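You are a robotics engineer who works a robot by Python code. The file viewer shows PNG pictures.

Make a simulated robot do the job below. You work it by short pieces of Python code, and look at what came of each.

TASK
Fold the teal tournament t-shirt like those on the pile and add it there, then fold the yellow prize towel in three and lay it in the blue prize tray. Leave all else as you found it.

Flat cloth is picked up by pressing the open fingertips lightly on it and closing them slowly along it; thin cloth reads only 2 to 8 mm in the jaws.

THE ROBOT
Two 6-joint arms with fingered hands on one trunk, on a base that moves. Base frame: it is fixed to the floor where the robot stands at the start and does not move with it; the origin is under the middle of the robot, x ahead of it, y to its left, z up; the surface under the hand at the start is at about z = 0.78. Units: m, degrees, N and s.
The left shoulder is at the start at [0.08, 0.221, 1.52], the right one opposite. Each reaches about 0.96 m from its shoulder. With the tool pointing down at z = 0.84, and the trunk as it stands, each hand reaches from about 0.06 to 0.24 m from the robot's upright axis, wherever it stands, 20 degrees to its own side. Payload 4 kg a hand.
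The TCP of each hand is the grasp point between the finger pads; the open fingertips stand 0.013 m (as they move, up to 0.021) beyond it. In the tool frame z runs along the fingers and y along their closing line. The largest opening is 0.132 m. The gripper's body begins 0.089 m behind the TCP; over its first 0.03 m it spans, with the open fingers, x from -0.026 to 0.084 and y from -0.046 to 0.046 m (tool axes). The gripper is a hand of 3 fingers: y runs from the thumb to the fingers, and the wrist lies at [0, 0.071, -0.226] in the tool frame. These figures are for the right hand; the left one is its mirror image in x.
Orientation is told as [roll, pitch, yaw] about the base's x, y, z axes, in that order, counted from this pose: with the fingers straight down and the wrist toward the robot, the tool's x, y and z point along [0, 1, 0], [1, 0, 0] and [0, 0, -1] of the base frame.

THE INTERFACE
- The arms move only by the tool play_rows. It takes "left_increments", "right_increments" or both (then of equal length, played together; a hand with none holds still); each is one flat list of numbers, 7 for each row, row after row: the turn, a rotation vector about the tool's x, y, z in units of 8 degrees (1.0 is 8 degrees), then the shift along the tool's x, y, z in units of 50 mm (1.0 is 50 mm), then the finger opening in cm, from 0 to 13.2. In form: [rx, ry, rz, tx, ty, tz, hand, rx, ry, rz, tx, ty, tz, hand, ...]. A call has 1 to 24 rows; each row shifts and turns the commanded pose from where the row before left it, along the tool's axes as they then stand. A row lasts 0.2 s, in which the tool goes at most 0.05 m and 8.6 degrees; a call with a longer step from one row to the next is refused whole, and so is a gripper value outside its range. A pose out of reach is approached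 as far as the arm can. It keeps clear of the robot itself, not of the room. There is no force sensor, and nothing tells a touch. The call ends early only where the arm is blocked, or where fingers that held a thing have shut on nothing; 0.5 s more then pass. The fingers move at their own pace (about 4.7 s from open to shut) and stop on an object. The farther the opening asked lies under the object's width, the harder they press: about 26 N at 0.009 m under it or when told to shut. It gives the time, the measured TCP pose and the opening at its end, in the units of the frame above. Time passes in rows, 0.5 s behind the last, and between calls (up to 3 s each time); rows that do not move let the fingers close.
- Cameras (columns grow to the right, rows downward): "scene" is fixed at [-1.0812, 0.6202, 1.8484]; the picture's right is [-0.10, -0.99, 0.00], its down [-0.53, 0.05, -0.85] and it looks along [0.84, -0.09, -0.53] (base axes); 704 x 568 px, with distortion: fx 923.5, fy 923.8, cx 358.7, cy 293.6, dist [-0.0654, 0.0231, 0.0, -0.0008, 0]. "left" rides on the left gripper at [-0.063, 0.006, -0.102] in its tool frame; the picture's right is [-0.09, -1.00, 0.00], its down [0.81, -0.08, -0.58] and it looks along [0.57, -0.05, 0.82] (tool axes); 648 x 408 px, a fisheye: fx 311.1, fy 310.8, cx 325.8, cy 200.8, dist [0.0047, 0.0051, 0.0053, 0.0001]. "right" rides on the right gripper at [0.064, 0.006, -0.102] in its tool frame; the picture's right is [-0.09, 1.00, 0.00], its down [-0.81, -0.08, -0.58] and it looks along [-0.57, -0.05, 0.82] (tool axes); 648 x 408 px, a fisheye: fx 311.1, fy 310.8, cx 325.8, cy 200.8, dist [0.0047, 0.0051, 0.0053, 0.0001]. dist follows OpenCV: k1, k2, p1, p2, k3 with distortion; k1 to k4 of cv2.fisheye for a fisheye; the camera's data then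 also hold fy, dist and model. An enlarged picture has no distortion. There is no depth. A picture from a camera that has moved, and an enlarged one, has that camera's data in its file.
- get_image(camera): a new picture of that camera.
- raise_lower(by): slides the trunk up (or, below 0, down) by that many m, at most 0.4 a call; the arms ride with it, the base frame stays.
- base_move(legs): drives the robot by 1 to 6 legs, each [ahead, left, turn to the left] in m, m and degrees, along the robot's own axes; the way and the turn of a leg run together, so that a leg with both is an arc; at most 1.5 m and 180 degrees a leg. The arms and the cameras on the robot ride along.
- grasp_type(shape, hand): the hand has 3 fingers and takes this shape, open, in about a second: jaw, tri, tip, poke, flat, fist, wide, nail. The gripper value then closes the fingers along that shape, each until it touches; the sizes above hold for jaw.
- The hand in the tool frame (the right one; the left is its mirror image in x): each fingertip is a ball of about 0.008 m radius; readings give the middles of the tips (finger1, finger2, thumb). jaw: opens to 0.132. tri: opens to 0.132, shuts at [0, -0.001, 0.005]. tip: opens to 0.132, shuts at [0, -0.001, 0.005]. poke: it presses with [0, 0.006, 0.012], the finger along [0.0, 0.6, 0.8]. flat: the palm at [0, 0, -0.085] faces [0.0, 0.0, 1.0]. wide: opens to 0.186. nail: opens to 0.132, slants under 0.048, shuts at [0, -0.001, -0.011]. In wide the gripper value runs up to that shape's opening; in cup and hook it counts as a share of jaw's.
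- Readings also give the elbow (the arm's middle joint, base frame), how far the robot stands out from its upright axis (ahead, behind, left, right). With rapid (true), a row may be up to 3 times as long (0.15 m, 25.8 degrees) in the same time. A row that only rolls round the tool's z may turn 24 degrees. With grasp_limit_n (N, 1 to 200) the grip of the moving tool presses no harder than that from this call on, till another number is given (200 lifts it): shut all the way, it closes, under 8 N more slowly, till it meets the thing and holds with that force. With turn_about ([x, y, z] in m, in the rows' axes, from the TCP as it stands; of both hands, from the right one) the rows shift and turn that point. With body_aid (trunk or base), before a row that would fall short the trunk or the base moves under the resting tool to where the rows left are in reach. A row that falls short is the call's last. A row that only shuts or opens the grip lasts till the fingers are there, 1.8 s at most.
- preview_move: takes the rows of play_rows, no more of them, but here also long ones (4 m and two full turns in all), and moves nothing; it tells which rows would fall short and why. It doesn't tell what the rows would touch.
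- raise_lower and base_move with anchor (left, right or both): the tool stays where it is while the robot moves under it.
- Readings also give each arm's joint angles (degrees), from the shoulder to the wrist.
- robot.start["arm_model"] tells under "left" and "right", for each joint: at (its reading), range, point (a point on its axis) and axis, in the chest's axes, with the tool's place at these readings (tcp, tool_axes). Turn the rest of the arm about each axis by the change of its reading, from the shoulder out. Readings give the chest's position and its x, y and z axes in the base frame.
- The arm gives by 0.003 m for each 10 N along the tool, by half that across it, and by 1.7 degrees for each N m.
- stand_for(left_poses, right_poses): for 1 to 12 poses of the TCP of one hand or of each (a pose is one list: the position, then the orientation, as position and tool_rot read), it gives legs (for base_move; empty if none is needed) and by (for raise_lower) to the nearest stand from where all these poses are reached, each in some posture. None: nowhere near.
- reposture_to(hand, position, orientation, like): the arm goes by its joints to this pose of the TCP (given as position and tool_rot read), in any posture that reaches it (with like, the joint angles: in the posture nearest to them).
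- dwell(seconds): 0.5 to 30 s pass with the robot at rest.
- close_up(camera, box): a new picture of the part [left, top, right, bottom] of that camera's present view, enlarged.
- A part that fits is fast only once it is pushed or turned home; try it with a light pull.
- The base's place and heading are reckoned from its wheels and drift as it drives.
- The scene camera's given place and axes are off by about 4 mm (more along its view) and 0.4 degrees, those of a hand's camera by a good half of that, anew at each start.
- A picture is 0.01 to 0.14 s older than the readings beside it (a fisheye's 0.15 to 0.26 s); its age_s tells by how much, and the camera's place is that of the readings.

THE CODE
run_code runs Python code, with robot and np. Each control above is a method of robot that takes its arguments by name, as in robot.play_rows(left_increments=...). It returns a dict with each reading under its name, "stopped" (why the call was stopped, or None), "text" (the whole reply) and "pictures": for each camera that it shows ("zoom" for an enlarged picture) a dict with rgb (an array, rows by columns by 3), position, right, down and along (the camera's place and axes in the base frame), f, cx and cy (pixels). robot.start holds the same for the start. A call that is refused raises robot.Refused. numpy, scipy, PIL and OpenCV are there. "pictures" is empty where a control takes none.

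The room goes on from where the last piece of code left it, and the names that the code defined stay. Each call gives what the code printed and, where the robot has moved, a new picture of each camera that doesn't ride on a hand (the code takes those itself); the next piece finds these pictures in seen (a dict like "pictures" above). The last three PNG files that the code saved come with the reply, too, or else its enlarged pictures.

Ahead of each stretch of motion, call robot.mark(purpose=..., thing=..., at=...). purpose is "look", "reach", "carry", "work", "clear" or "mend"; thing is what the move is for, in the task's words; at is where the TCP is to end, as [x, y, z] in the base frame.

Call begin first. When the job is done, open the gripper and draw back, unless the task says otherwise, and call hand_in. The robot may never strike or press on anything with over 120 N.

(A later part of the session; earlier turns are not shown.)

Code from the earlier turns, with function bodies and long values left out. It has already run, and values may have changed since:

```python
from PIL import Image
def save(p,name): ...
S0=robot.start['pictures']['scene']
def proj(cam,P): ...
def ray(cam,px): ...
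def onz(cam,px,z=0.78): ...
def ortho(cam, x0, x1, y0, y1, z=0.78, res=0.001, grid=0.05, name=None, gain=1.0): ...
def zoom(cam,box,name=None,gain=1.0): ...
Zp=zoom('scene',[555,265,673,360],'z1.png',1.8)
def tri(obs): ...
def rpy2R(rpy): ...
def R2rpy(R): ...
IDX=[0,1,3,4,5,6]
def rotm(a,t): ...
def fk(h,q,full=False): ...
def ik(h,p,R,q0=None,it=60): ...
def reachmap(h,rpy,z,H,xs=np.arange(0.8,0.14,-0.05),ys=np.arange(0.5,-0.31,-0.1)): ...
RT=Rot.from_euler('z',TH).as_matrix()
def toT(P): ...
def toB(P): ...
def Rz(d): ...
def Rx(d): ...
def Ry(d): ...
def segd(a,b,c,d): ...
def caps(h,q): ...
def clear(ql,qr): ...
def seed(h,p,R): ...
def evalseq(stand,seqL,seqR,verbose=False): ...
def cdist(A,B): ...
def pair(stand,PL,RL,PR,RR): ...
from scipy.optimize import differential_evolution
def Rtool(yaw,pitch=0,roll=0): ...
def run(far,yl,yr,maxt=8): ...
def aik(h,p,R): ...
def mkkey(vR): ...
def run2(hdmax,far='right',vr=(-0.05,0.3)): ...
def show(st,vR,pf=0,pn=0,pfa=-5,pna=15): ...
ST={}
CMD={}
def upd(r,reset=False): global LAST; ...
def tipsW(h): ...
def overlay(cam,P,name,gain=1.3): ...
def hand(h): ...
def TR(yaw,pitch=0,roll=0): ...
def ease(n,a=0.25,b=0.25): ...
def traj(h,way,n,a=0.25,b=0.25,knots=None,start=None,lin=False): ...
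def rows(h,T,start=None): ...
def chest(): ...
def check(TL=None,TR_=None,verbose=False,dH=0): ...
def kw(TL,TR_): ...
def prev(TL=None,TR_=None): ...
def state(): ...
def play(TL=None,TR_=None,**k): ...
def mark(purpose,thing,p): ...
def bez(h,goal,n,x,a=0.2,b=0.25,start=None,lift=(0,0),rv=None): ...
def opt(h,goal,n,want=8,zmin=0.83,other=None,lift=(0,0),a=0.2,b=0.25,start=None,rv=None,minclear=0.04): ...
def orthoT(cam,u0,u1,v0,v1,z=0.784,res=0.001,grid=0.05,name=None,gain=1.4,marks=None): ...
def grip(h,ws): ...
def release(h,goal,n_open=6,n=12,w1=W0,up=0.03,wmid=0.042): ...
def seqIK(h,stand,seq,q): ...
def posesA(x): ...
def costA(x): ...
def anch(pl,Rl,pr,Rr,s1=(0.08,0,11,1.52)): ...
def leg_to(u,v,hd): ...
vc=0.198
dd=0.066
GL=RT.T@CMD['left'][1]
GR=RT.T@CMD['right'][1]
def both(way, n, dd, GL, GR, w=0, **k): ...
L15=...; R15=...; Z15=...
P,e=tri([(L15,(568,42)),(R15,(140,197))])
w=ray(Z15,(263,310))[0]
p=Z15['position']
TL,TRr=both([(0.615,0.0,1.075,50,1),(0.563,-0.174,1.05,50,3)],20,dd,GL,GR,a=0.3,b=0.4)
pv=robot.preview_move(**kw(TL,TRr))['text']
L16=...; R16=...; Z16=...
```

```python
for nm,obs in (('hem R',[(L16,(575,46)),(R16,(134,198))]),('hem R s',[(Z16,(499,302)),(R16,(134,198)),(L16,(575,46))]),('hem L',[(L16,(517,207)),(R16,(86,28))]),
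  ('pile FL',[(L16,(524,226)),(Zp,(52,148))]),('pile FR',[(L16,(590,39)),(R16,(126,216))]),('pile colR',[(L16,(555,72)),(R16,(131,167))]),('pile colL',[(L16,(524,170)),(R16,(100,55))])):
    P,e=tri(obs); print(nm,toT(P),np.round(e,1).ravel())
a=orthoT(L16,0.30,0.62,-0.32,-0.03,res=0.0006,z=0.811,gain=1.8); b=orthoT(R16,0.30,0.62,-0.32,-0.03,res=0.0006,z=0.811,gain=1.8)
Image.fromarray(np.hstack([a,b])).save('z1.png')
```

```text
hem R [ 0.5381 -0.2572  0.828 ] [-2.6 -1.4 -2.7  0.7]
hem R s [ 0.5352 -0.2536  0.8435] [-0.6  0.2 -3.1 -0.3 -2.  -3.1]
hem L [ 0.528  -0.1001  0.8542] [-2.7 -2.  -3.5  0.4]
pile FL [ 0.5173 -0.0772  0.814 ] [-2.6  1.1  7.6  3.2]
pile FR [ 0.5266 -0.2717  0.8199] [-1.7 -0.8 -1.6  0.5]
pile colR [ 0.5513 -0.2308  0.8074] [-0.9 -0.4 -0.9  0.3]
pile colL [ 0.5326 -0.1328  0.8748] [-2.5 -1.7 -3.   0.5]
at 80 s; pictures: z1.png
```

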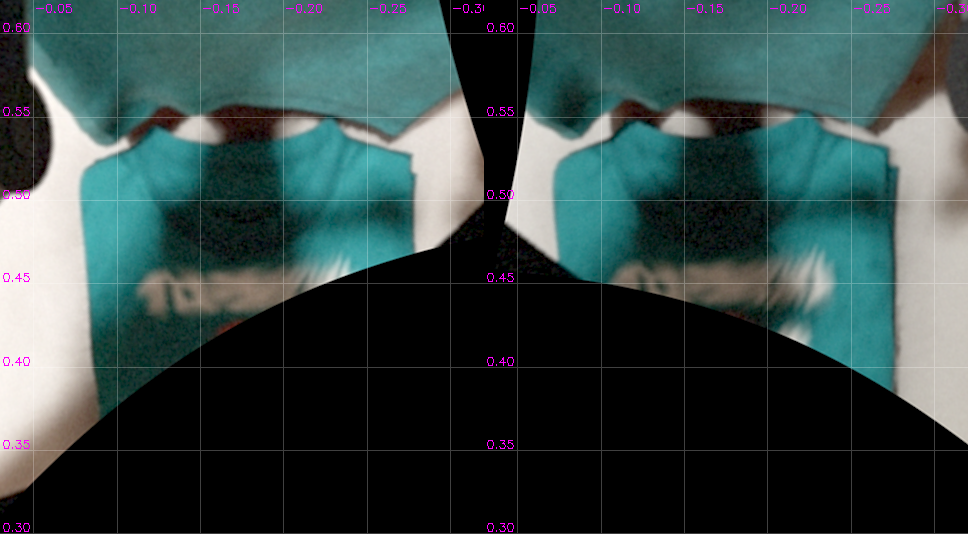

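```python
def vline(u): return -0.1735+(u-0.563)*np.tan(np.radians(2.7))
way=[(0.559,1.028,50),(0.527,1.015,50),(0.474,1.003,48),(0.424,0.976,43),(0.374,0.927,35),(0.339,0.876,26),(0.322,0.843,20)]
TL,TRr=both([(u,vline(u),z,p,2.7) for u,z,p in way],24,dd,GL,GR,a=0.2,b=0.25)
check(TL,TRr)
pv=robot.preview_move(**kw(TL,TRr))['text']; print(pv)
if 'would fall short' not in pv:
    mark('carry','teal tournament t-shirt',TL[-1][0])
    play(TL,TRr)
    L17=hand('left'); R17=hand('right'); overlay(L17,tipsW('left'),'z2.png',1.7); overlay(R17,tipsW('right'),'z3.png',1.7)
    Z17=zoom('scene',[520,230,680,380],'z1.png',1.6)
```

```text
left margin [25 26 27 28 29 29 29 29 28 28 28 29 29 30 31 32 32 33 34 34 35 35 35 36] maxstep mm/deg 19 2.6 qend [-70.  -5.  89.  23. -79.  60.]
right margin [10 11 13 14 15 16 16 16 15 15 15 15 14 15 15 15 15 15 16 16 16 16 16 16] maxstep mm/deg 19 2.6 qend [ 57. -34. 111.  -4. -99. -48.]
clear [3 3 3 3 3 3 3 3 3 3 3 3 3 3 3 3 3 3 3 3 3 3 3 3]
right hand would fall short: row 6, 7, 8, 9, 10, 11, 12, 13, 14, 15, 16 (row 6: the arm would meet the robot's body; short by 0.013 m and 0.0 degrees; no clear posture reaches the last pose from here; it does with the base 0.1 m ahead and 0.0 to the left; it does with the tool turned by [8.0, 11.0, 6.0] degrees about the base axes; with body_aid the robot looks for a place from which the rows are in reach)
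left fingertips at the last pose, as now bent (base frame): [[0.35, -0.071, 0.847], [0.343, -0.049, 0.841], [0.328, -0.066, 0.84]]
right fingertips at the last pose, as now bent (base frame): [[0.372, -0.178, 0.847], [0.378, -0.201, 0.841], [0.356, -0.192, 0.84]]
at 80 s; pictures: scene
```

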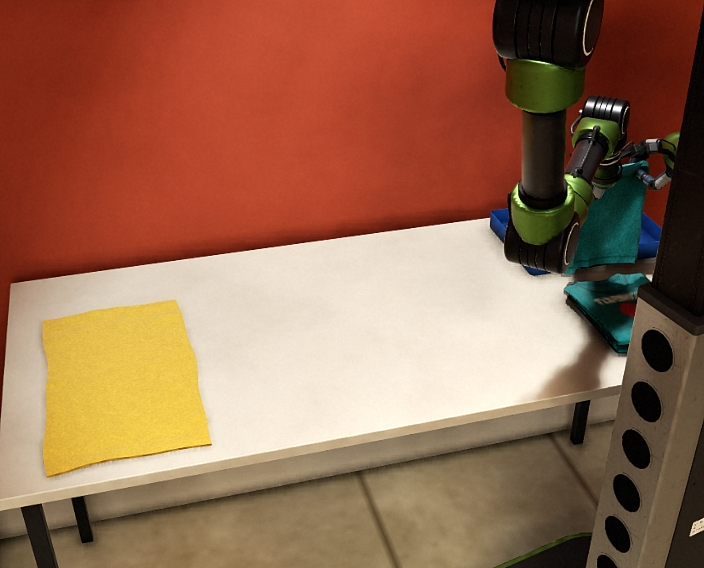

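```python
for ps in ((46,40,33,25,15,7,2),(45,36,27,18,8,0,-4),(47,43,37,30,21,13,8)):
    TL,TRr=both([(u,vline(u),z,p,2.7) for (u,z,_),p in zip(way,ps)],24,dd,GL,GR,a=0.2,b=0.25)
    print(ps); check(TL,TRr)
    pv=robot.preview_move(**kw(TL,TRr))['text']; print(pv.split('left fingertips')[0])
```

```text
(46, 40, 33, 25, 15, 7, 2)
left margin [24 24 24 23 21 19 17 16 15 15 14 14 15 15 16 17 18 19 20 21 22 22 22 23] maxstep mm/deg 19 2.9 qend [-61.   2.  81.  38. -92.  55.]
right margin [ 9  9  9  7  4  2  0 -2 -3 -4 -5 -6 -6 -6 -6 -6 -5 -5 -4 -3 -3 -3 -3 -3] maxstep mm/deg 19 2.9 qend [  42.  -25.  105.   -7. -118.  -32.]
clear [3 3 3 3 3 3 3 3 3 3 3 3 3 3 3 3 3 3 3 3 3 3 3 3]
right hand would fall short: row 8, 9, 10, 11, 12, 13, 14, 15 (row 8: joint 5 at its end (1 is at the shoulder); short by 0.009 m and 2.0 degrees; the last pose is in reach with the trunk moved by 0.05 m; with body_aid the robot looks for a place from which the rows are in reach)

(45, 36, 27, 18, 8, 0, -4)
left margin [24 24 23 21 18 15 13 12 10 10 10 10 10 11 12 12 14 15 16 17 18 18 19 19] maxstep mm/deg 19 4.4 qend [-58.   4.  77.  42. -96.  54.]
right margin [  9   9   8   5   0  -3  -6  -8 -10 -12 -13 -13 -14 -14 -13 -13 -12 -11 -11 -10  -9  -9  -8  -8] maxstep mm/deg 19 4.4 qend [  38.  -22.  102.   -8. -123.  -28.]
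clear [3 3 3 3 3 3 3 3 3 3 3 3 3 3 3 3 3 3 3 3 3 3 3 3]
right hand would fall short: row 6, 7, 8, 9, 10, 12 (row 6: joint 5 at its end (1 is at the shoulder); short by 0.013 m and 3.0 degrees; the last pose is in reach with the trunk moved by 0.05 m; with body_aid the robot looks for a place from which the rows are in reach)

(47, 43, 37, 30, 21, 13, 8)
left margin [24 24 25 24 23 22 20 19 18 18 18 18 19 19 20 21 22 23 24 25 26 26 27 27] maxstep mm/deg 19 2.3 qend [-63.  -1.  85.  33. -88.  56.]
right margin [ 9 10 10  9  8  6  4  3  2  1  0  0  0  0  0  1  1  2  2  3  3  3  3  3] maxstep mm/deg 19 2.3 qend [  46.  -28.  108.   -6. -112.  -36.]
clear [3 3 3 3 3 3 3 3 3 3 3 3 3 3 3 3 3 3 3 3 3 3 3 3]
right hand would fall short: row 8, 9, 10, 11, 12, 13, 14, 15, 16 (row 8: the arm would meet the robot's body; short by 0.007 m and 1.0 degrees; the last pose is in reach with the trunk moved by -0.75 m; with body_aid the robot looks for a place from which the rows are in reach)
at 80 s; pictures: scene
```

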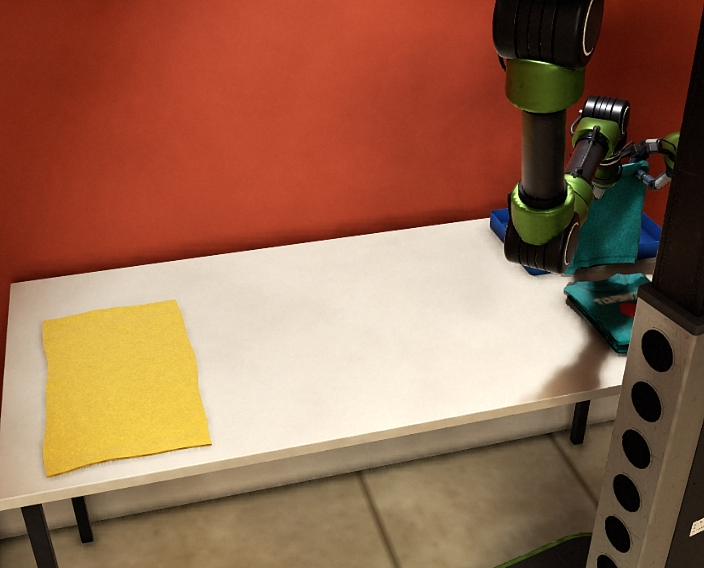

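```python
def coldist(h,q):
    p,R,axs,pts=fk(h,q,True); e=pts[2]
    dx=max(-0.16-e[0],0,e[0]+0.05); dy=max(abs(e[1])-0.12,0); return np.hypot(dx,dy)
def checkat(stand,TL,TR_,qL=None,qR=None,step=1):
    u,v,hd,H=stand; Rb=Rz(hd+10); o=toB([u,v,H])+Rb@[0.004,0.003,0]; Q={}
    for h,T,q in (('left',TL,qL),('right',TR_,qR)):
        q=np.array(ST[h+'_joint angles'])[IDX] if q is None else q; m=[]; c=[]; Q[h]=[]
        for p,R,w in T[::step]:
            q,e,mg=ik(h,Rb.T@(p-o),Rb.T@R,q); m.append(mg if e<1e-3 else -99); c.append(coldist(h,q)); Q[h].append(q)
        print(stand,h,'margin',np.round(m).astype(int),'col',round(min(c),3),'qend',np.round(q))
    print('   clear',round(min(clear(a,b) for a,b in zip(Q['left'],Q['right'])),3))
    return Q
TL,TRr=both([(u,vline(u),z,p,2.7) for u,z,p in way],24,dd,GL,GR,a=0.2,b=0.25)
for st in ((0.083,0,11.4,1.52),(0.02,0,5,1.52),(0.0,0,0,1.52),(0.04,0,-5,1.52),(0.06,0,-12,1.52)): checkat(st,TL,TRr,step=2)
Qn=checkat((0.083,0,11.4,1.52),TL,TRr); print([round(coldist('right',q),3) for q in Qn['right']])
```

```text
(0.083, 0, 11.4, 1.52) left margin [25 27 29 29 28 28 29 31 32 34 35 36] col 0.157 qend [-71.  -5.  89.  23. -79.  61.]
(0.083, 0, 11.4, 1.52) right margin [10 13 15 15 15 15 14 15 15 16 16 16] col 0.016 qend [ 59. -34. 111.  -4. -99. -50.]
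   clear 0.003
(0.02, 0, 5, 1.52) left margin [25 28 29 29 29 28 29 30 31 32 33 34] col 0.159 qend [-59.  -2.  87.  23. -81.  55.]
(0.02, 0, 5, 1.52) right margin [11 13 15 15 15 14 14 13 13 12 12 12] col 0.029 qend [  32.  -25.  106.    4. -103.  -30.]
   clear 0.003
(0.0, 0, 0, 1.52) left margin [25 28 29 29 28 28 29 30 31 32 33 33] col 0.161 qend [-53.  -3.  87.  23. -82.  55.]
(0.0, 0, 0, 1.52) right margin [12 14 16 16 15 14 13 13 12 12 11 11] col 0.068 qend [  21.  -20.  103.    6. -104.  -23.]
   clear 0.003
(0.04, 0, -5, 1.52) left margin [24 26 28 28 28 29 29 31 33 35 36 36] col 0.161 qend [-56.  -9.  93.  23. -79.  62.]
(0.04, 0, -5, 1.52) right margin [12 14 16 16 16 15 14 14 13 13 12 12] col 0.064 qend [  17.  -23.  105.    6. -103.  -24.]
   clear 0.003
(0.06, 0, -12, 1.52) left margin [23 26 28 28 29 29 31 33 35 37 39 39] col 0.159 qend [-55. -14.  98.  22. -76.  68.]
(0.06, 0, -12, 1.52) right margin [12 15 17 17 16 15 14 14 13 13 12 12] col 0.085 qend [   8.  -22.  104.    7. -103.  -22.]
   clear 0.003
(0.083, 0, 11.4, 1.52) left margin [25 26 27 28 29 29 29 29 28 28 28 29 29 30 31 32 32 33 34 35 35 35 36 36] col 0.157 qend [-71.  -5.  89.  23. -79.  60.]
(0.083, 0, 11.4, 1.52) right margin [10 11 13 14 15 16 15 15 15 15 15 14 14 14 15 15 15 15 16 16 16 16 16 16] col 0.015 qend [ 58. -34. 110.  -4. -99. -49.]
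   clear 0.003
[np.float64(0.083), np.float64(0.08), np.float64(0.076), np.float64(0.068), np.float64(0.051), np.float64(0.035), np.float64(0.023), np.float64(0.018), np.float64(0.016), np.float64(0.015), np.float64(0.016), np.float64(0.019), np.float64(0.021), np.float64(0.024), np.float64(0.028), np.float64(0.03), np.float64(0.032), np.float64(0.033), np.float64(0.034), np.float64(0.034), np.float64(0.034), np.float64(0.034), np.float64(0.034), np.float64(0.034)]
at 80 s; pictures: none, as the robot has not moved
```

```python
mark('carry','teal tournament t-shirt',toB([0.322,vline(0.322),0.843]))
lg=leg_to(0.05,0.0,-12); print(lg)
r=robot.base_move(legs=[lg],anchor='both'); upd(r); state(); print(toT(ST['robot x, y, heading'][:2]+[0]),ST['robot x, y, heading'])
L17=hand('left'); R17=hand('right')
a=orthoT(L17,0.30,0.62,-0.32,-0.03,res=0.0006,z=0.811,gain=1.8); b=orthoT(R17,0.30,0.62,-0.32,-0.03,res=0.0006,z=0.811,gain=1.8)
Image.fromarray(np.hstack([a,b])).save('z1.png')
Z17=zoom('scene',[480,130,704,380],'z2.png',1.5)
```

```text
[-0.033518253023694954, 0.0002969874043564085, -23.4]
left T [ 0.5611 -0.1055  1.0502] err mm [1.6 2.6 0.2] rot err [-0.   0.2  0.3] w 0.0142 tips [[-0.0119, 0.0111, 0.004], [0.0124, 0.0107, 0.0034], [-0.0001, -0.0083, -0.0002]]
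right T [ 0.5678 -0.238   1.05  ] err mm [1.3 1.9 0. ] rot err [-0.1 -0.1  0.3] w 0.0145 tips [[0.0119, 0.0112, 0.0033], [-0.0119, 0.0122, 0.0031], [-0.0001, -0.0077, 0.0004]]
t 84.6 H 1.5199 stopped None
[0.0502 0.0036 0.    ] [0.0488, 0.0123, -1.5]
at 85 s; pictures: scene, z1.png, z2.png
```

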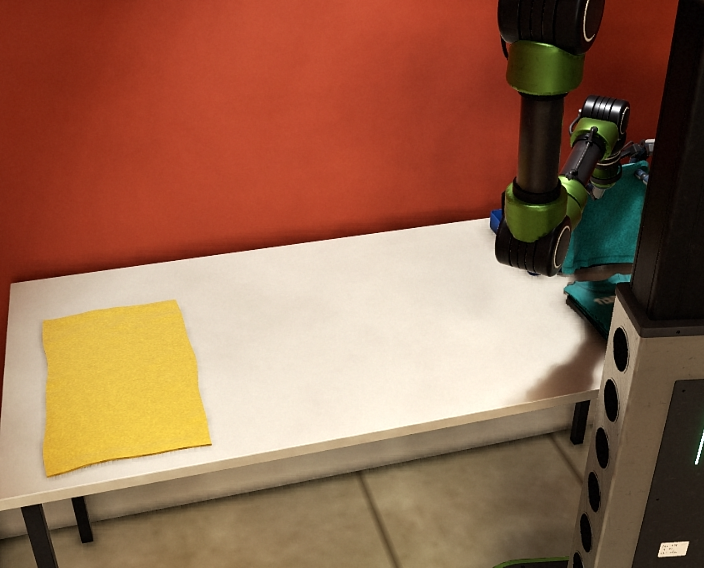

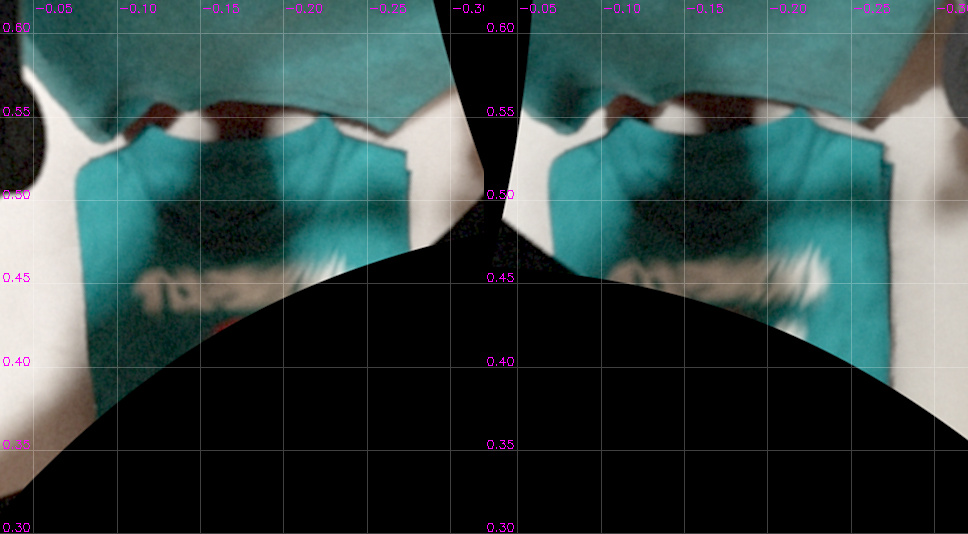

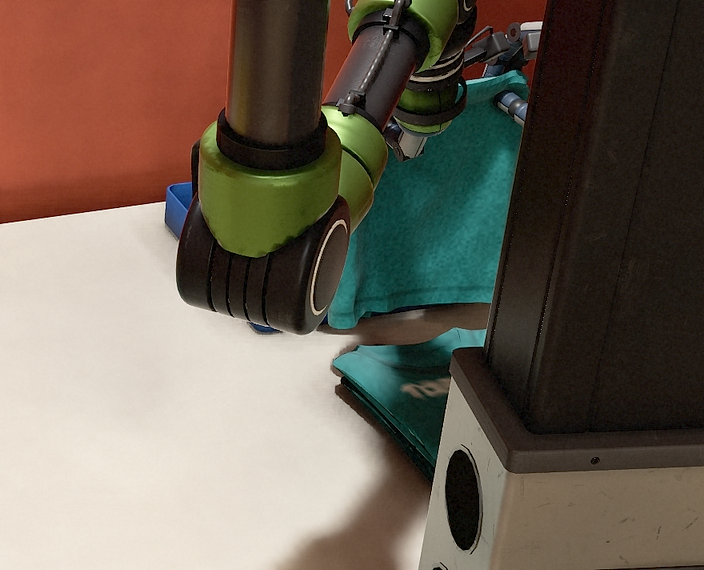

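```python
upd(LAST,True); CMD['left'][2]=0; CMD['right'][2]=0
TL,TRr=both([(u+0.002,vline(u)+0.003,z,p,2.9) for u,z,p in way],24,dd,GL,GR,a=0.2,b=0.25)
check(TL,TRr)
pv=robot.preview_move(**kw(TL,TRr))['text']; print(pv)
if 'would fall short' not in pv:
    mark('carry','teal tournament t-shirt',TL[-1][0])
    play(TL,TRr)
    L18=hand('left'); R18=hand('right'); overlay(L18,tipsW('left'),'z2.png',1.7); overlay(R18,tipsW('right'),'z3.png',1.7)
    Z18=zoom('scene',[520,230,680,380],'z1.png',1.6)
```

```text
left margin [23 24 26 27 28 28 28 28 28 29 29 30 30 31 32 33 34 35 36 37 38 38 38 38] maxstep mm/deg 19 2.6 qend [-53. -13.  97.  23. -77.  65.]
right margin [12 13 15 16 17 17 16 16 16 15 15 15 14 14 14 13 13 12 12 12 11 11 11 11] maxstep mm/deg 19 2.6 qend [   6.  -20.  103.    7. -104.  -20.]
clear [4 3 3 3 3 3 3 3 3 3 3 3 3 3 3 3 3 3 3 3 3 3 3 3]
every row is in reach
left fingertips at the last pose, as now bent (base frame): [[0.351, -0.067, 0.846], [0.344, -0.045, 0.84], [0.329, -0.062, 0.84]]
right fingertips at the last pose, as now bent (base frame): [[0.375, -0.175, 0.847], [0.38, -0.197, 0.84], [0.358, -0.188, 0.839]]
left T [ 0.3207 -0.116   0.8443] err mm [ 0.1 -0.   1.3] rot err [ 0.1 -0.2  0.2] w 0.0139 tips [[-0.0125, 0.0104, 0.0038], [0.0124, 0.0107, 0.0034], [-0.0003, -0.0088, 0.0011]]
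right T [ 0.3271 -0.2474  0.8439] err mm [-0.2  0.4  0.9] rot err [ 0.1 -0.  -0.1] w 0.0144 tips [[0.012, 0.0099, 0.0029], [-0.0118, 0.0124, 0.0021], [-0.0001, -0.0077, 0.0004]]
t 90.6 H 1.52 stopped None
at 91 s; pictures: scene, z2.png, z3.png, z1.png
```

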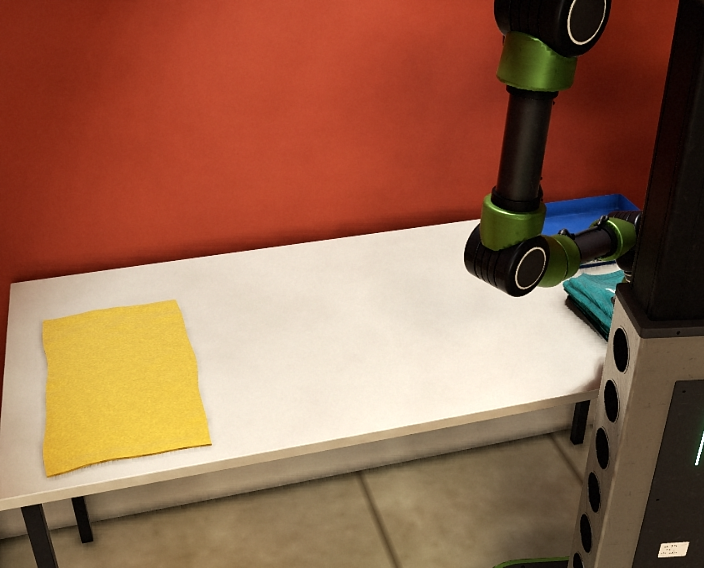

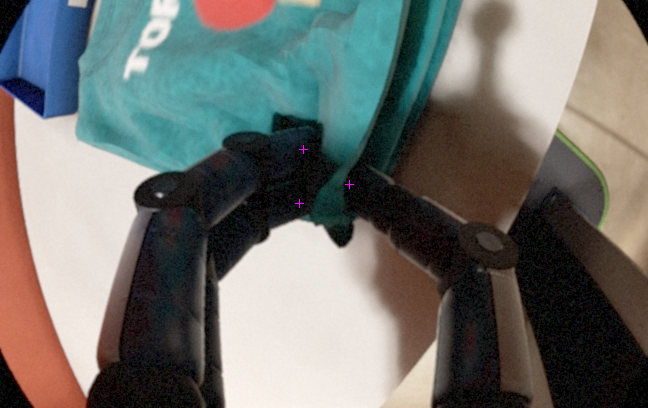

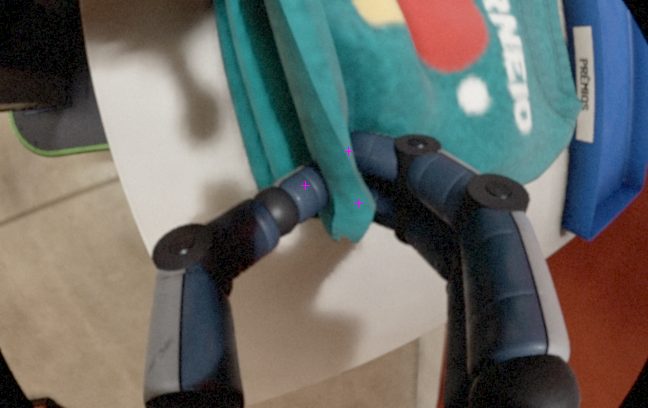

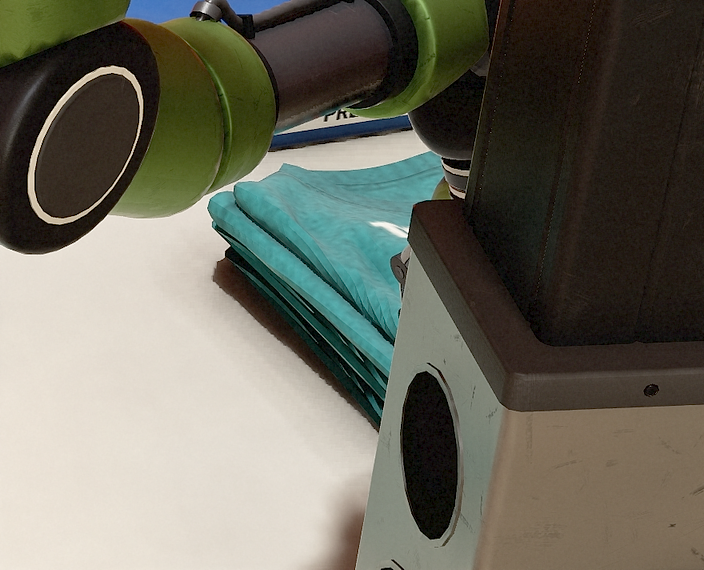

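```python
a=orthoT(L18,0.25,0.62,-0.32,-0.03,res=0.0006,z=0.828,gain=1.5); b=orthoT(R18,0.25,0.62,-0.32,-0.03,res=0.0006,z=0.828,gain=1.5)
Image.fromarray(np.hstack([a,b])).save('z1.png')
```

```text
at 91 s; pictures: z1.png
```

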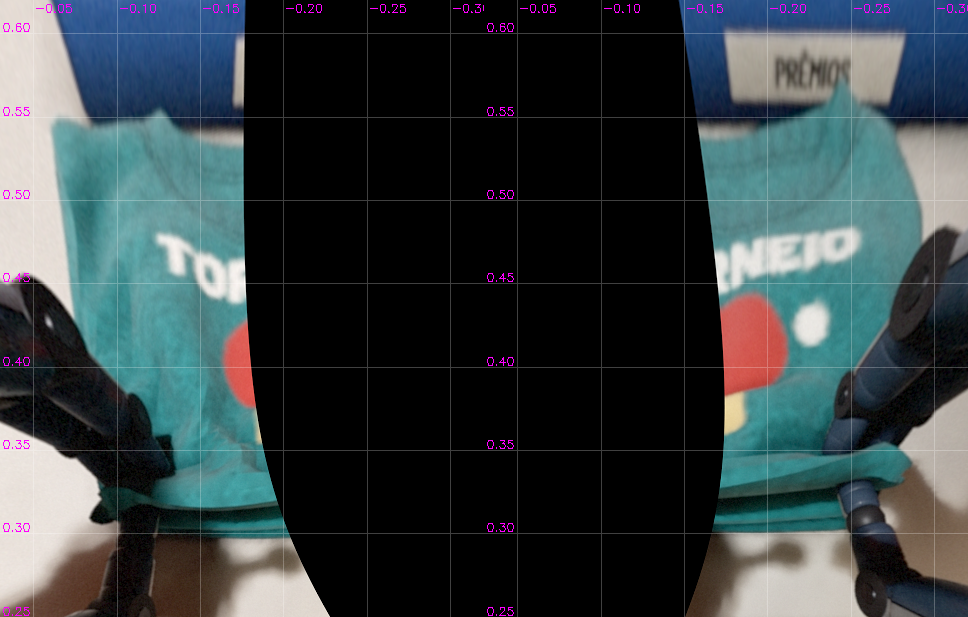

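```python
def rel2(h,back=0.014,w1=0.07,up=0.085,fwd=0.03,n1=9,n2=8,side=0.0,Rend=None):
    p,R,w=CMD[h]; w=ST[h+'_gripper_width']
    T=[(p+toB([-back*t,0,0.003*t]),R,w+(w1-0.006-w)*t) for t in np.linspace(0,1,n1+1)[1:]]
    T2=traj(h,[(T[-1][0]+toB([0,0,up*0.45]),R,w1),(T[-1][0]+toB([fwd,side,up]),R if Rend is None else Rend,w1)],n2,start=T[-1],a=0.4,b=0.4)
    return T+T2
TL=rel2('left',side=0.035,fwd=0.05,Rend=RT@Rz(3)@Ry(-26)@GL); TRr=rel2('right',side=-0.01,fwd=0.05,Rend=RT@Rz(3)@Ry(-26)@GR)
check(TL,TRr)
pv=robot.preview_move(**kw(TL,TRr))['text']; print(pv)
if 'would fall short' not in pv:
    mark('clear','teal tournament t-shirt',TL[-1][0])
    play(TL,TRr)
    L19=hand('left'); R19=hand('right'); save(L19,'z2.png'); save(R19,'z3.png')
    a=orthoT(L19,0.25,0.62,-0.32,-0.03,res=0.0006,z=0.835,gain=1.5); b=orthoT(R19,0.25,0.62,-0.32,-0.03,res=0.0006,z=0.835,gain=1.5)
    Image.fromarray(np.hstack([a,b])).save('z1.png')
```

```text
left margin [38 38 38 38 39 39 39 39 39 38 36 34 31 29 28 27 26] maxstep mm/deg 24 1.9 qend [-47. -18. 115.  18. -89.  64.]
right margin [11 11 11 11 11 11 11 11 11 10  9  6  4  3  2  2  2] maxstep mm/deg 22 1.9 qend [   8.  -19.  116.    9. -113.  -21.]
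clear [ 3  3  3  3  3  3  3  3  3  3  3  3  7 19 34 45 48]
every row is in reach
left fingertips at the last pose, as now bent (base frame): [[0.379, -0.026, 0.936], [0.373, -0.004, 0.929], [0.358, -0.022, 0.926]]
right fingertips at the last pose, as now bent (base frame): [[0.411, -0.178, 0.936], [0.417, -0.201, 0.931], [0.396, -0.192, 0.927]]
left T [ 0.356  -0.0811  0.931 ] err mm [-0.6 -0.1  0. ] rot err [ 0.1  0.  -0. ] w 0.0692 tips [[-0.0124, 0.0417, 0.005], [0.012, 0.0436, 0.0053], [0.0, -0.0437, 0.004]]
right T [ 0.3632 -0.2578  0.9313] err mm [-0.2  0.   0.3] rot err [-0.1  0.  -0.1] w 0.0695 tips [[0.0122, 0.0427, 0.0049], [-0.0111, 0.042, 0.004], [0.0006, -0.0441, 0.0044]]
t 95.1 H 1.5199 stopped None
at 95 s; pictures: scene, z2.png, z3.png, z1.png
```

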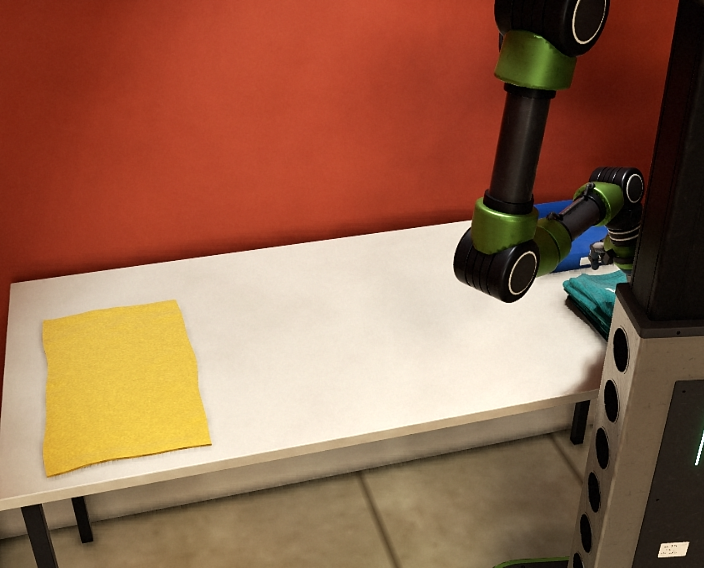

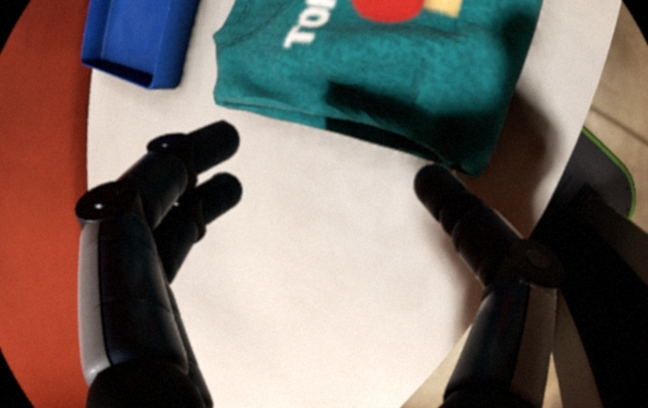

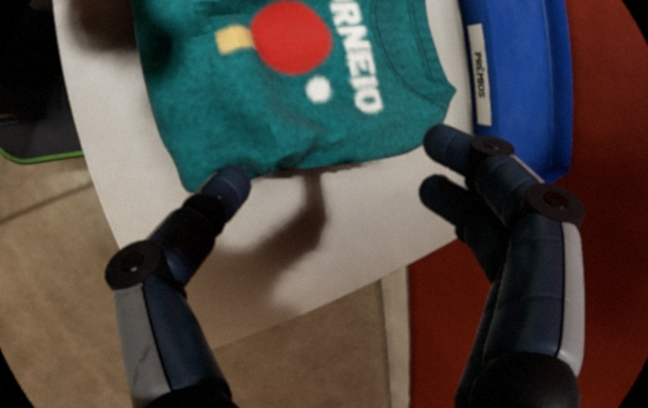

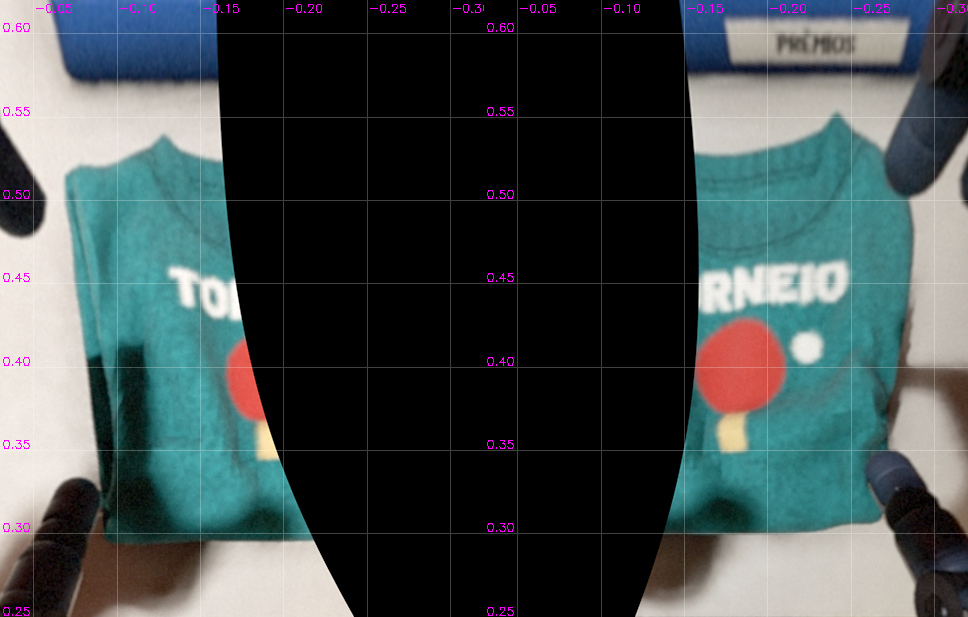

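```python
Zt=zoom('scene',[0,280,260,568],'z1.png',1.0)
orthoT(Zt,0.2,0.8,0.66,1.10,z=0.783,res=0.0008,name='z2.png',gain=1.0)
print('tray', toT(onz(R19,[(571,172),(573,100),(474,130),(468,10)],0.82)), toT(onz(L19,[(178,86),(82,58),(199,2)],0.82)))
for px in [(22,507),(42,504)]: print('leg top',[np.round(toT(onz(S0,px,z)[0]),3) for z in (0.70,0.73,0.755)])
def legclear(u,v,hd,leg=(0.283,1.025),hl=0.30,hw=0.285,rc=0.08):
    d=Rz(hd).T[:2,:2]@(np.array(leg)-[u,v]); q=np.abs(d)-[hl-rc,hw-rc]
    return np.linalg.norm(np.maximum(q,0))+min(max(q),0)-rc-0.028
vL,vR=0.993-0.027,0.716+0.027
def posesT(x):
    st=x[:4]; out=[]
    for u,z,pt,yl,yr in ((0.298,0.795,0,x[4],x[5]),(0.39,0.89,x[8],x[4],x[5]),(0.505,0.805,x[9],x[4],x[5]),(0.696,0.795,0,x[6],x[7]),(0.60,0.89,x[10],x[6],x[7]),(0.49,0.81,x[11],x[6],x[7]),(0.476,0.80,0,x[12],x[13]),(0.50,0.96,x[14],x[12],x[13])):
        out.append(pair(st,(u,vL,z),Rtool(yl,pt),(u,vR,z),Rtool(yr,pt)))
    return out
def costT(x): return -min(min(min(a,b,c*500) for a,b,c,_,_ in posesT(x)),legclear(*x[:3])*200)+0.01*np.abs(x[4:]).sum()
r=differential_evolution(costT,[(0.0,0.18),(0.5,0.8),(-10,45),(1.3,1.58),(-45,45),(-45,45),(-10,45),(-45,10),(0,35),(0,25),(0,35),(-10,25),(-15,15),(-15,15),(0,45)],maxiter=60,popsize=5,seed=2,polish=False,tol=0.005)
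print(round(-r.fun,1),np.round(r.x,2),legclear(*r.x[:3]))
for o in posesT(r.x): print('   ',round(o[0]),round(o[1]),round(o[2],3),o[3],o[4])
```

```text
tray [[ 0.9188 -0.4231  0.82  ]
 [ 0.9142 -0.2845  0.82  ]
 [ 0.5956 -0.29    0.82  ]
 [ 0.6091 -0.1574  0.82  ]] [[ 0.5916 -0.0686  0.82  ]
 [ 0.8909 -0.062   0.82  ]
 [ 0.5899 -0.1609  0.82  ]]
leg top [array([0.293, 1.045, 0.7  ]), array([0.261, 1.038, 0.73 ]), array([0.233, 1.033, 0.755])]
leg top [array([0.292, 1.011, 0.7  ]), array([0.259, 1.006, 0.73 ]), array([0.232, 1.001, 0.755])]
-2.1 [  0.18   0.7    4.28   1.52 -27.04  11.52  40.73 -43.64  16.46   8.5   22.68   6.12 -14.81 -11.36  33.47] 0.0029700097705220134
    12 17 0.051 (103, 102, 1) (98, 87, 66)
    11 5 0.051 (104, 121, 0) (110, 106, 61)
    9 9 0.051 (106, 89, -2) (106, 76, 41)
    1 1 0.086 (93, 21, 6) (78, 19, 20)
    7 31 0.086 (108, 100, 11) (84, 96, 32)
    4 33 0.086 (111, 90, 13) (82, 86, 36)
    0 13 0.052 (115, 85, 0) (102, 76, 37)
    12 14 0.052 (103, 128, 3) (101, 117, 52)
at 95 s; pictures: z1.png, z2.png
```

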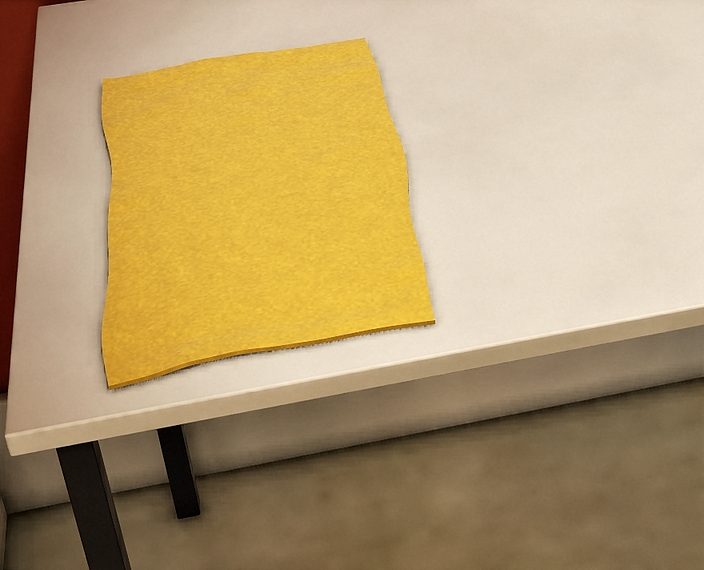

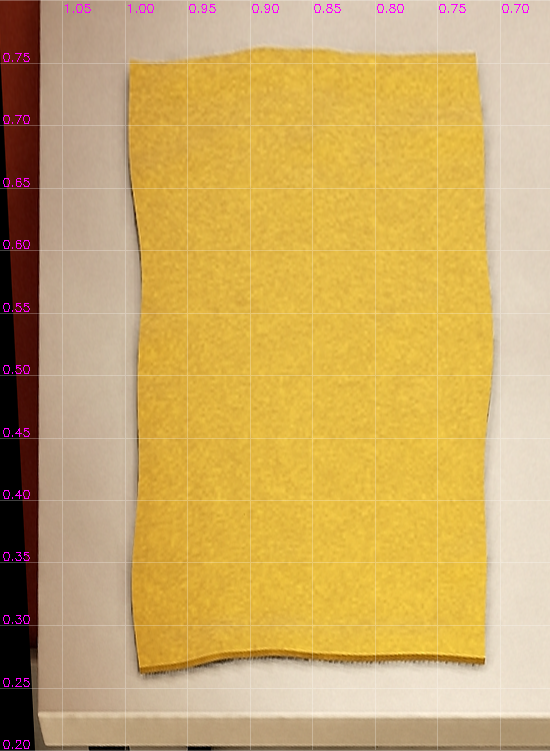

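```python
vL,vR=0.991-0.032,0.712+0.032
def elb(C):
    e=C[0][1]; return np.hypot(max(-0.16-e[0],0,e[0]+0.05),max(abs(e[1])-0.12,0))
def pair2(stand,PL,RL,PR,RR):
    u,v,hd,H=stand; Rb=Rz(hd); o=np.array([u,v,H])
    a=aik('left',Rb.T@(np.array(PL)-o),Rb.T@RL); b=aik('right',Rb.T@(np.array(PR)-o),Rb.T@RR)
    return a[0],b[0],cdist(a[1],b[1]),min(elb(a[1]),elb(b[1]))-0.04,a[2],b[2]
def posesT(x):
    st=x[:4]; out=[]; sh=x[9]
    for u,z,pt,dv in ((0.428,0.795,0,0),(0.49,0.94,x[6],sh*0.5),(0.345,0.805,x[7],sh),(0.48,0.797,0,sh),(0.345,0.925,x[8],sh),(0.475,0.81,8,sh),(0.39,0.80,0,sh)):
        out.append(pair2(st,(u,vL-dv,z),Ry(-pt)@Rtool(x[4]),(u,vR-dv,z),Ry(-pt)@Rtool(x[5])))
    return out
def costT(x): return -min(min(min(a,b,c*500,d*500) for a,b,c,d,_,_ in posesT(x)),legclear(*x[:3])*200)+0.01*np.abs(x[4:9]).sum()
for Hb in ((1.519,1.52),(1.5,1.58)):
    r=differential_evolution(costT,[(-0.1,0.18),(0.45,0.9),(-10,45),Hb,(-8,8),(-8,8),(0,40),(0,25),(0,40),(0,0.001)],maxiter=60,popsize=6,seed=2,polish=False,tol=0.005)
    print(round(-r.fun,1),np.round(r.x,2),legclear(*r.x[:3]))
    for o in posesT(r.x): print('   ',round(o[0]),round(o[1]),round(o[2],3),round(o[3],3),o[4],o[5])
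```

```text
11.4 [ 0.16  0.47 26.46  1.52 -7.96 -7.23 33.49  6.1  24.67  0.  ] 0.16855853181376187
    14 19 0.04 0.203 (101, 56, 8) (82, 50, 42)
    14 20 0.04 0.15 (101, 99, 15) (95, 89, 51)
    16 35 0.04 0.151 (99, 79, 18) (77, 63, 56)
    12 13 0.04 0.235 (99, 42, 5) (84, 43, 37)
    12 23 0.025 0.086 (103, 110, 28) (92, 89, 66)
    16 26 0.04 0.201 (99, 60, 7) (83, 56, 41)
    12 25 0.04 0.181 (103, 66, 11) (82, 56, 47)
14.3 [ 0.18  0.55 23.01  1.57 -7.71 -3.45 28.66  5.86 19.73  0.  ] 0.09451656942066443
    16 21 0.038 0.17 (99, 58, 4) (82, 52, 43)
    15 21 0.038 0.107 (100, 101, 8) (94, 93, 50)
    20 37 0.038 0.1 (95, 79, 14) (75, 65, 58)
    16 15 0.038 0.2 (97, 46, 1) (84, 46, 37)
    15 26 0.038 0.03 (100, 110, 22) (89, 94, 67)
    19 29 0.038 0.167 (96, 62, 3) (83, 58, 41)
    15 28 0.038 0.15 (100, 67, 7) (81, 57, 48)
at 95 s; pictures: none, as the robot has not moved
```

```python
mark('reach','yellow prize towel',toB([0.428,0.959,0.84]))
lg=leg_to(0.15,0.49,25); print(lg)
r=robot.base_move(legs=[lg]); upd(r,True); state(); print(toT(ST['robot x, y, heading'][:2]+[0]),ST['robot x, y, heading'])
S20=seen['scene']
Z20=zoom('scene',[540,240,704,380],'z1.png',1.4)
L20=hand('left'); R20=hand('right'); save(L20,'z2.png'); save(R20,'z3.png')
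```

```text
[0.15885611395911806, 0.47935216158745203, 36.5]
left T [0.4464 0.5902 0.9307] err mm [0. 0. 0.] rot err [0. 0. 0.] w 0.0692 tips [[-0.0124, 0.0417, 0.005], [0.012, 0.0436, 0.0053], [0.0, -0.0437, 0.004]]
right T [0.5559 0.4523 0.9301] err mm [0. 0. 0.] rot err [0. 0. 0.] w 0.0695 tips [[0.0122, 0.0427, 0.0049], [-0.0111, 0.042, 0.004], [0.0006, -0.0441, 0.0044]]
t 98.3 H 1.5199 stopped None
[0.1472 0.4784 0.    ] [0.0619, 0.4967, 34.7]
at 98 s; pictures: scene, z1.png, z2.png, z3.png
```

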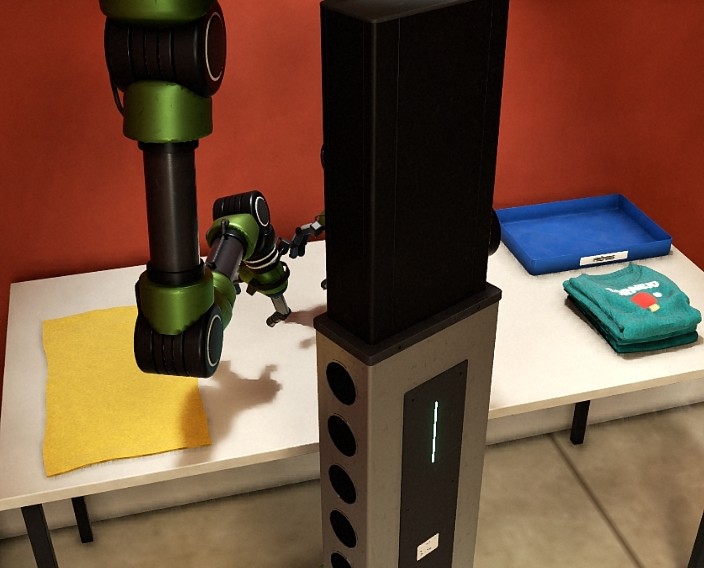

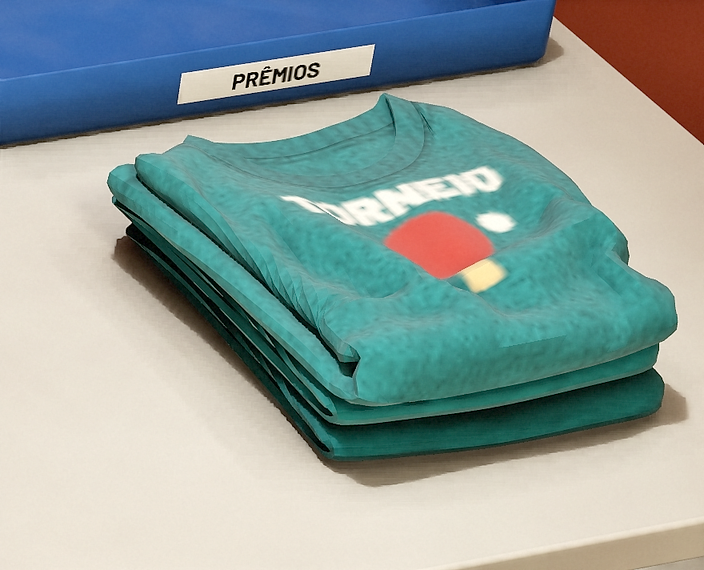

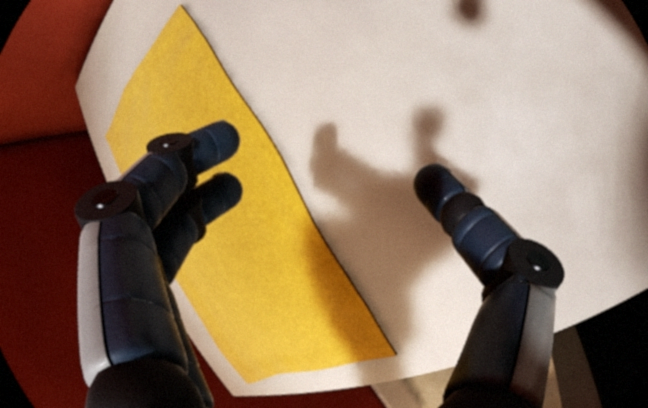

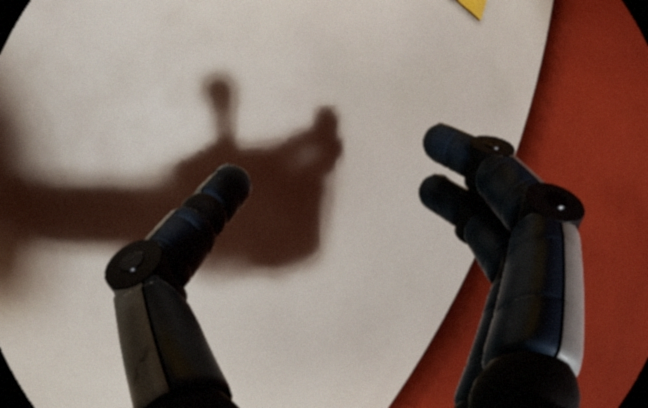

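```python
print('towel L20',toT(onz(L20,[(182,4),(107,137),(249,382),(396,354)],0.783)))
print('towel R20',toT(onz(R20,[(481,21)],0.783)))
orthoT(L20,0.2,0.8,0.64,1.10,z=0.783,res=0.0009,name='z2.png',gain=1.0)
Zy=zoom('scene',[480,180,690,300],'z1.png',1.5)
```

```text
towel L20 [[0.7471 0.7096 0.783 ]
 [0.7359 0.9892 0.783 ]
 [0.255  0.9725 0.783 ]
 [0.2619 0.7    0.783 ]]
towel R20 [[0.7545 0.7205 0.783 ]]
at 98 s; pictures: z2.png, z1.png
```

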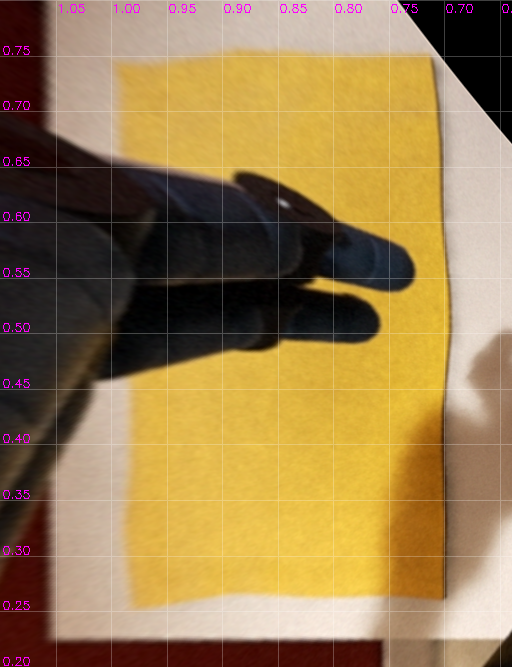

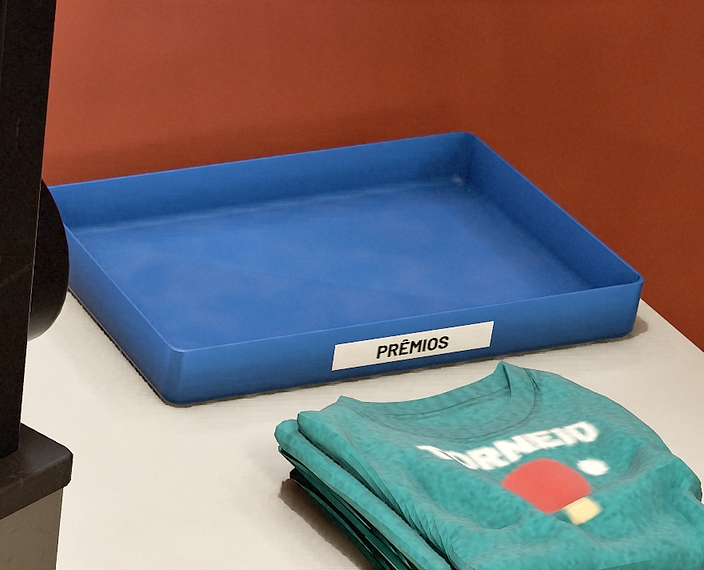

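```python
W2=0.06
vL,vR=0.953,0.736
gL=(toB([0.424,vL,0.815]),TR(-4),W2); gR=(toB([0.424,vR,0.815]),TR(-3),W2)
TL=opt('left',gL,18,zmin=0.84,b=0.35,lift=(0,0.04)); TRr=opt('right',gR,18,zmin=0.84,other=TL,b=0.35,lift=(0,0.04),minclear=0.03)
for T,g in ((TL,gL),(TRr,gR)):
    for z in (0.807,0.800,0.796,0.794): T.append((np.r_[g[0][:2],z],g[1],W2))
check(TL,TRr)
pv=robot.preview_move(**kw(TL,TRr))['text']; print(pv)
if 'would fall short' not in pv:
    mark('reach','yellow prize towel',TL[-1][0])
    play(TL,TRr)
    L21=hand('left'); R21=hand('right'); overlay(L21,tipsW('left'),'z2.png',1.2); overlay(R21,tipsW('right'),'z3.png',1.2)
    Z21=zoom('scene',[10,270,270,490],'z1.png',1.2)
```

```text
left opt 5.0 [-0.    0.02 -0.03 -0.02  0.41  0.18  0.02 -0.04 -0.02  0.54 -1.   -0.54]
right opt 0.4 [-0.03  0.01 -0.07 -0.03  0.01  0.33  0.11 -0.08 -0.06  0.1  -0.08 -0.05]
left margin [26 24 21 18 15 13 11 11 10 10 10 10  9  8  8  7  7  7  9 10 11 11] maxstep mm/deg 31 5.0 qend [   8.   14.   57.  -23. -104.  -36.]
right margin [ 2  3  4  5  5  6  6  7  8  9 11 13 16 18 21 23 24 25 26 28 28 29] maxstep mm/deg 26 3.9 qend [-42.  19.  50.  37. -86.  61.]
clear [46 45 44 43 45 47 50 53 55 57 57 54 51 47 44 41 40 39 39 39 39 39]
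every row is in reach
left fingertips at the last pose, as now bent (base frame): [[0.295, 1.006, 0.788], [0.293, 1.03, 0.788], [0.208, 1.009, 0.789]]
right fingertips at the last pose, as now bent (base frame): [[0.331, 0.817, 0.789], [0.333, 0.793, 0.789], [0.246, 0.794, 0.79]]
left T [0.4245 0.9554 0.7965] err mm [0.5 2.4 2.5] rot err [-0.2 -0.4 -0.1] w 0.0598 tips [[-0.012, 0.038, 0.0052], [0.0116, 0.038, 0.0053], [-0.0001, -0.0392, 0.0044]]
right T [0.4237 0.7386 0.7966] err mm [-0.3  2.6  2.6] rot err [-0.1 -0.1 -0.2] w 0.0599 tips [[0.0121, 0.0384, 0.0059], [-0.0118, 0.0373, 0.0054], [-0.0007, -0.0388, 0.0039]]
t 103.2 H 1.5201 stopped None
at 103 s; pictures: scene, z2.png, z3.png, z1.png
```

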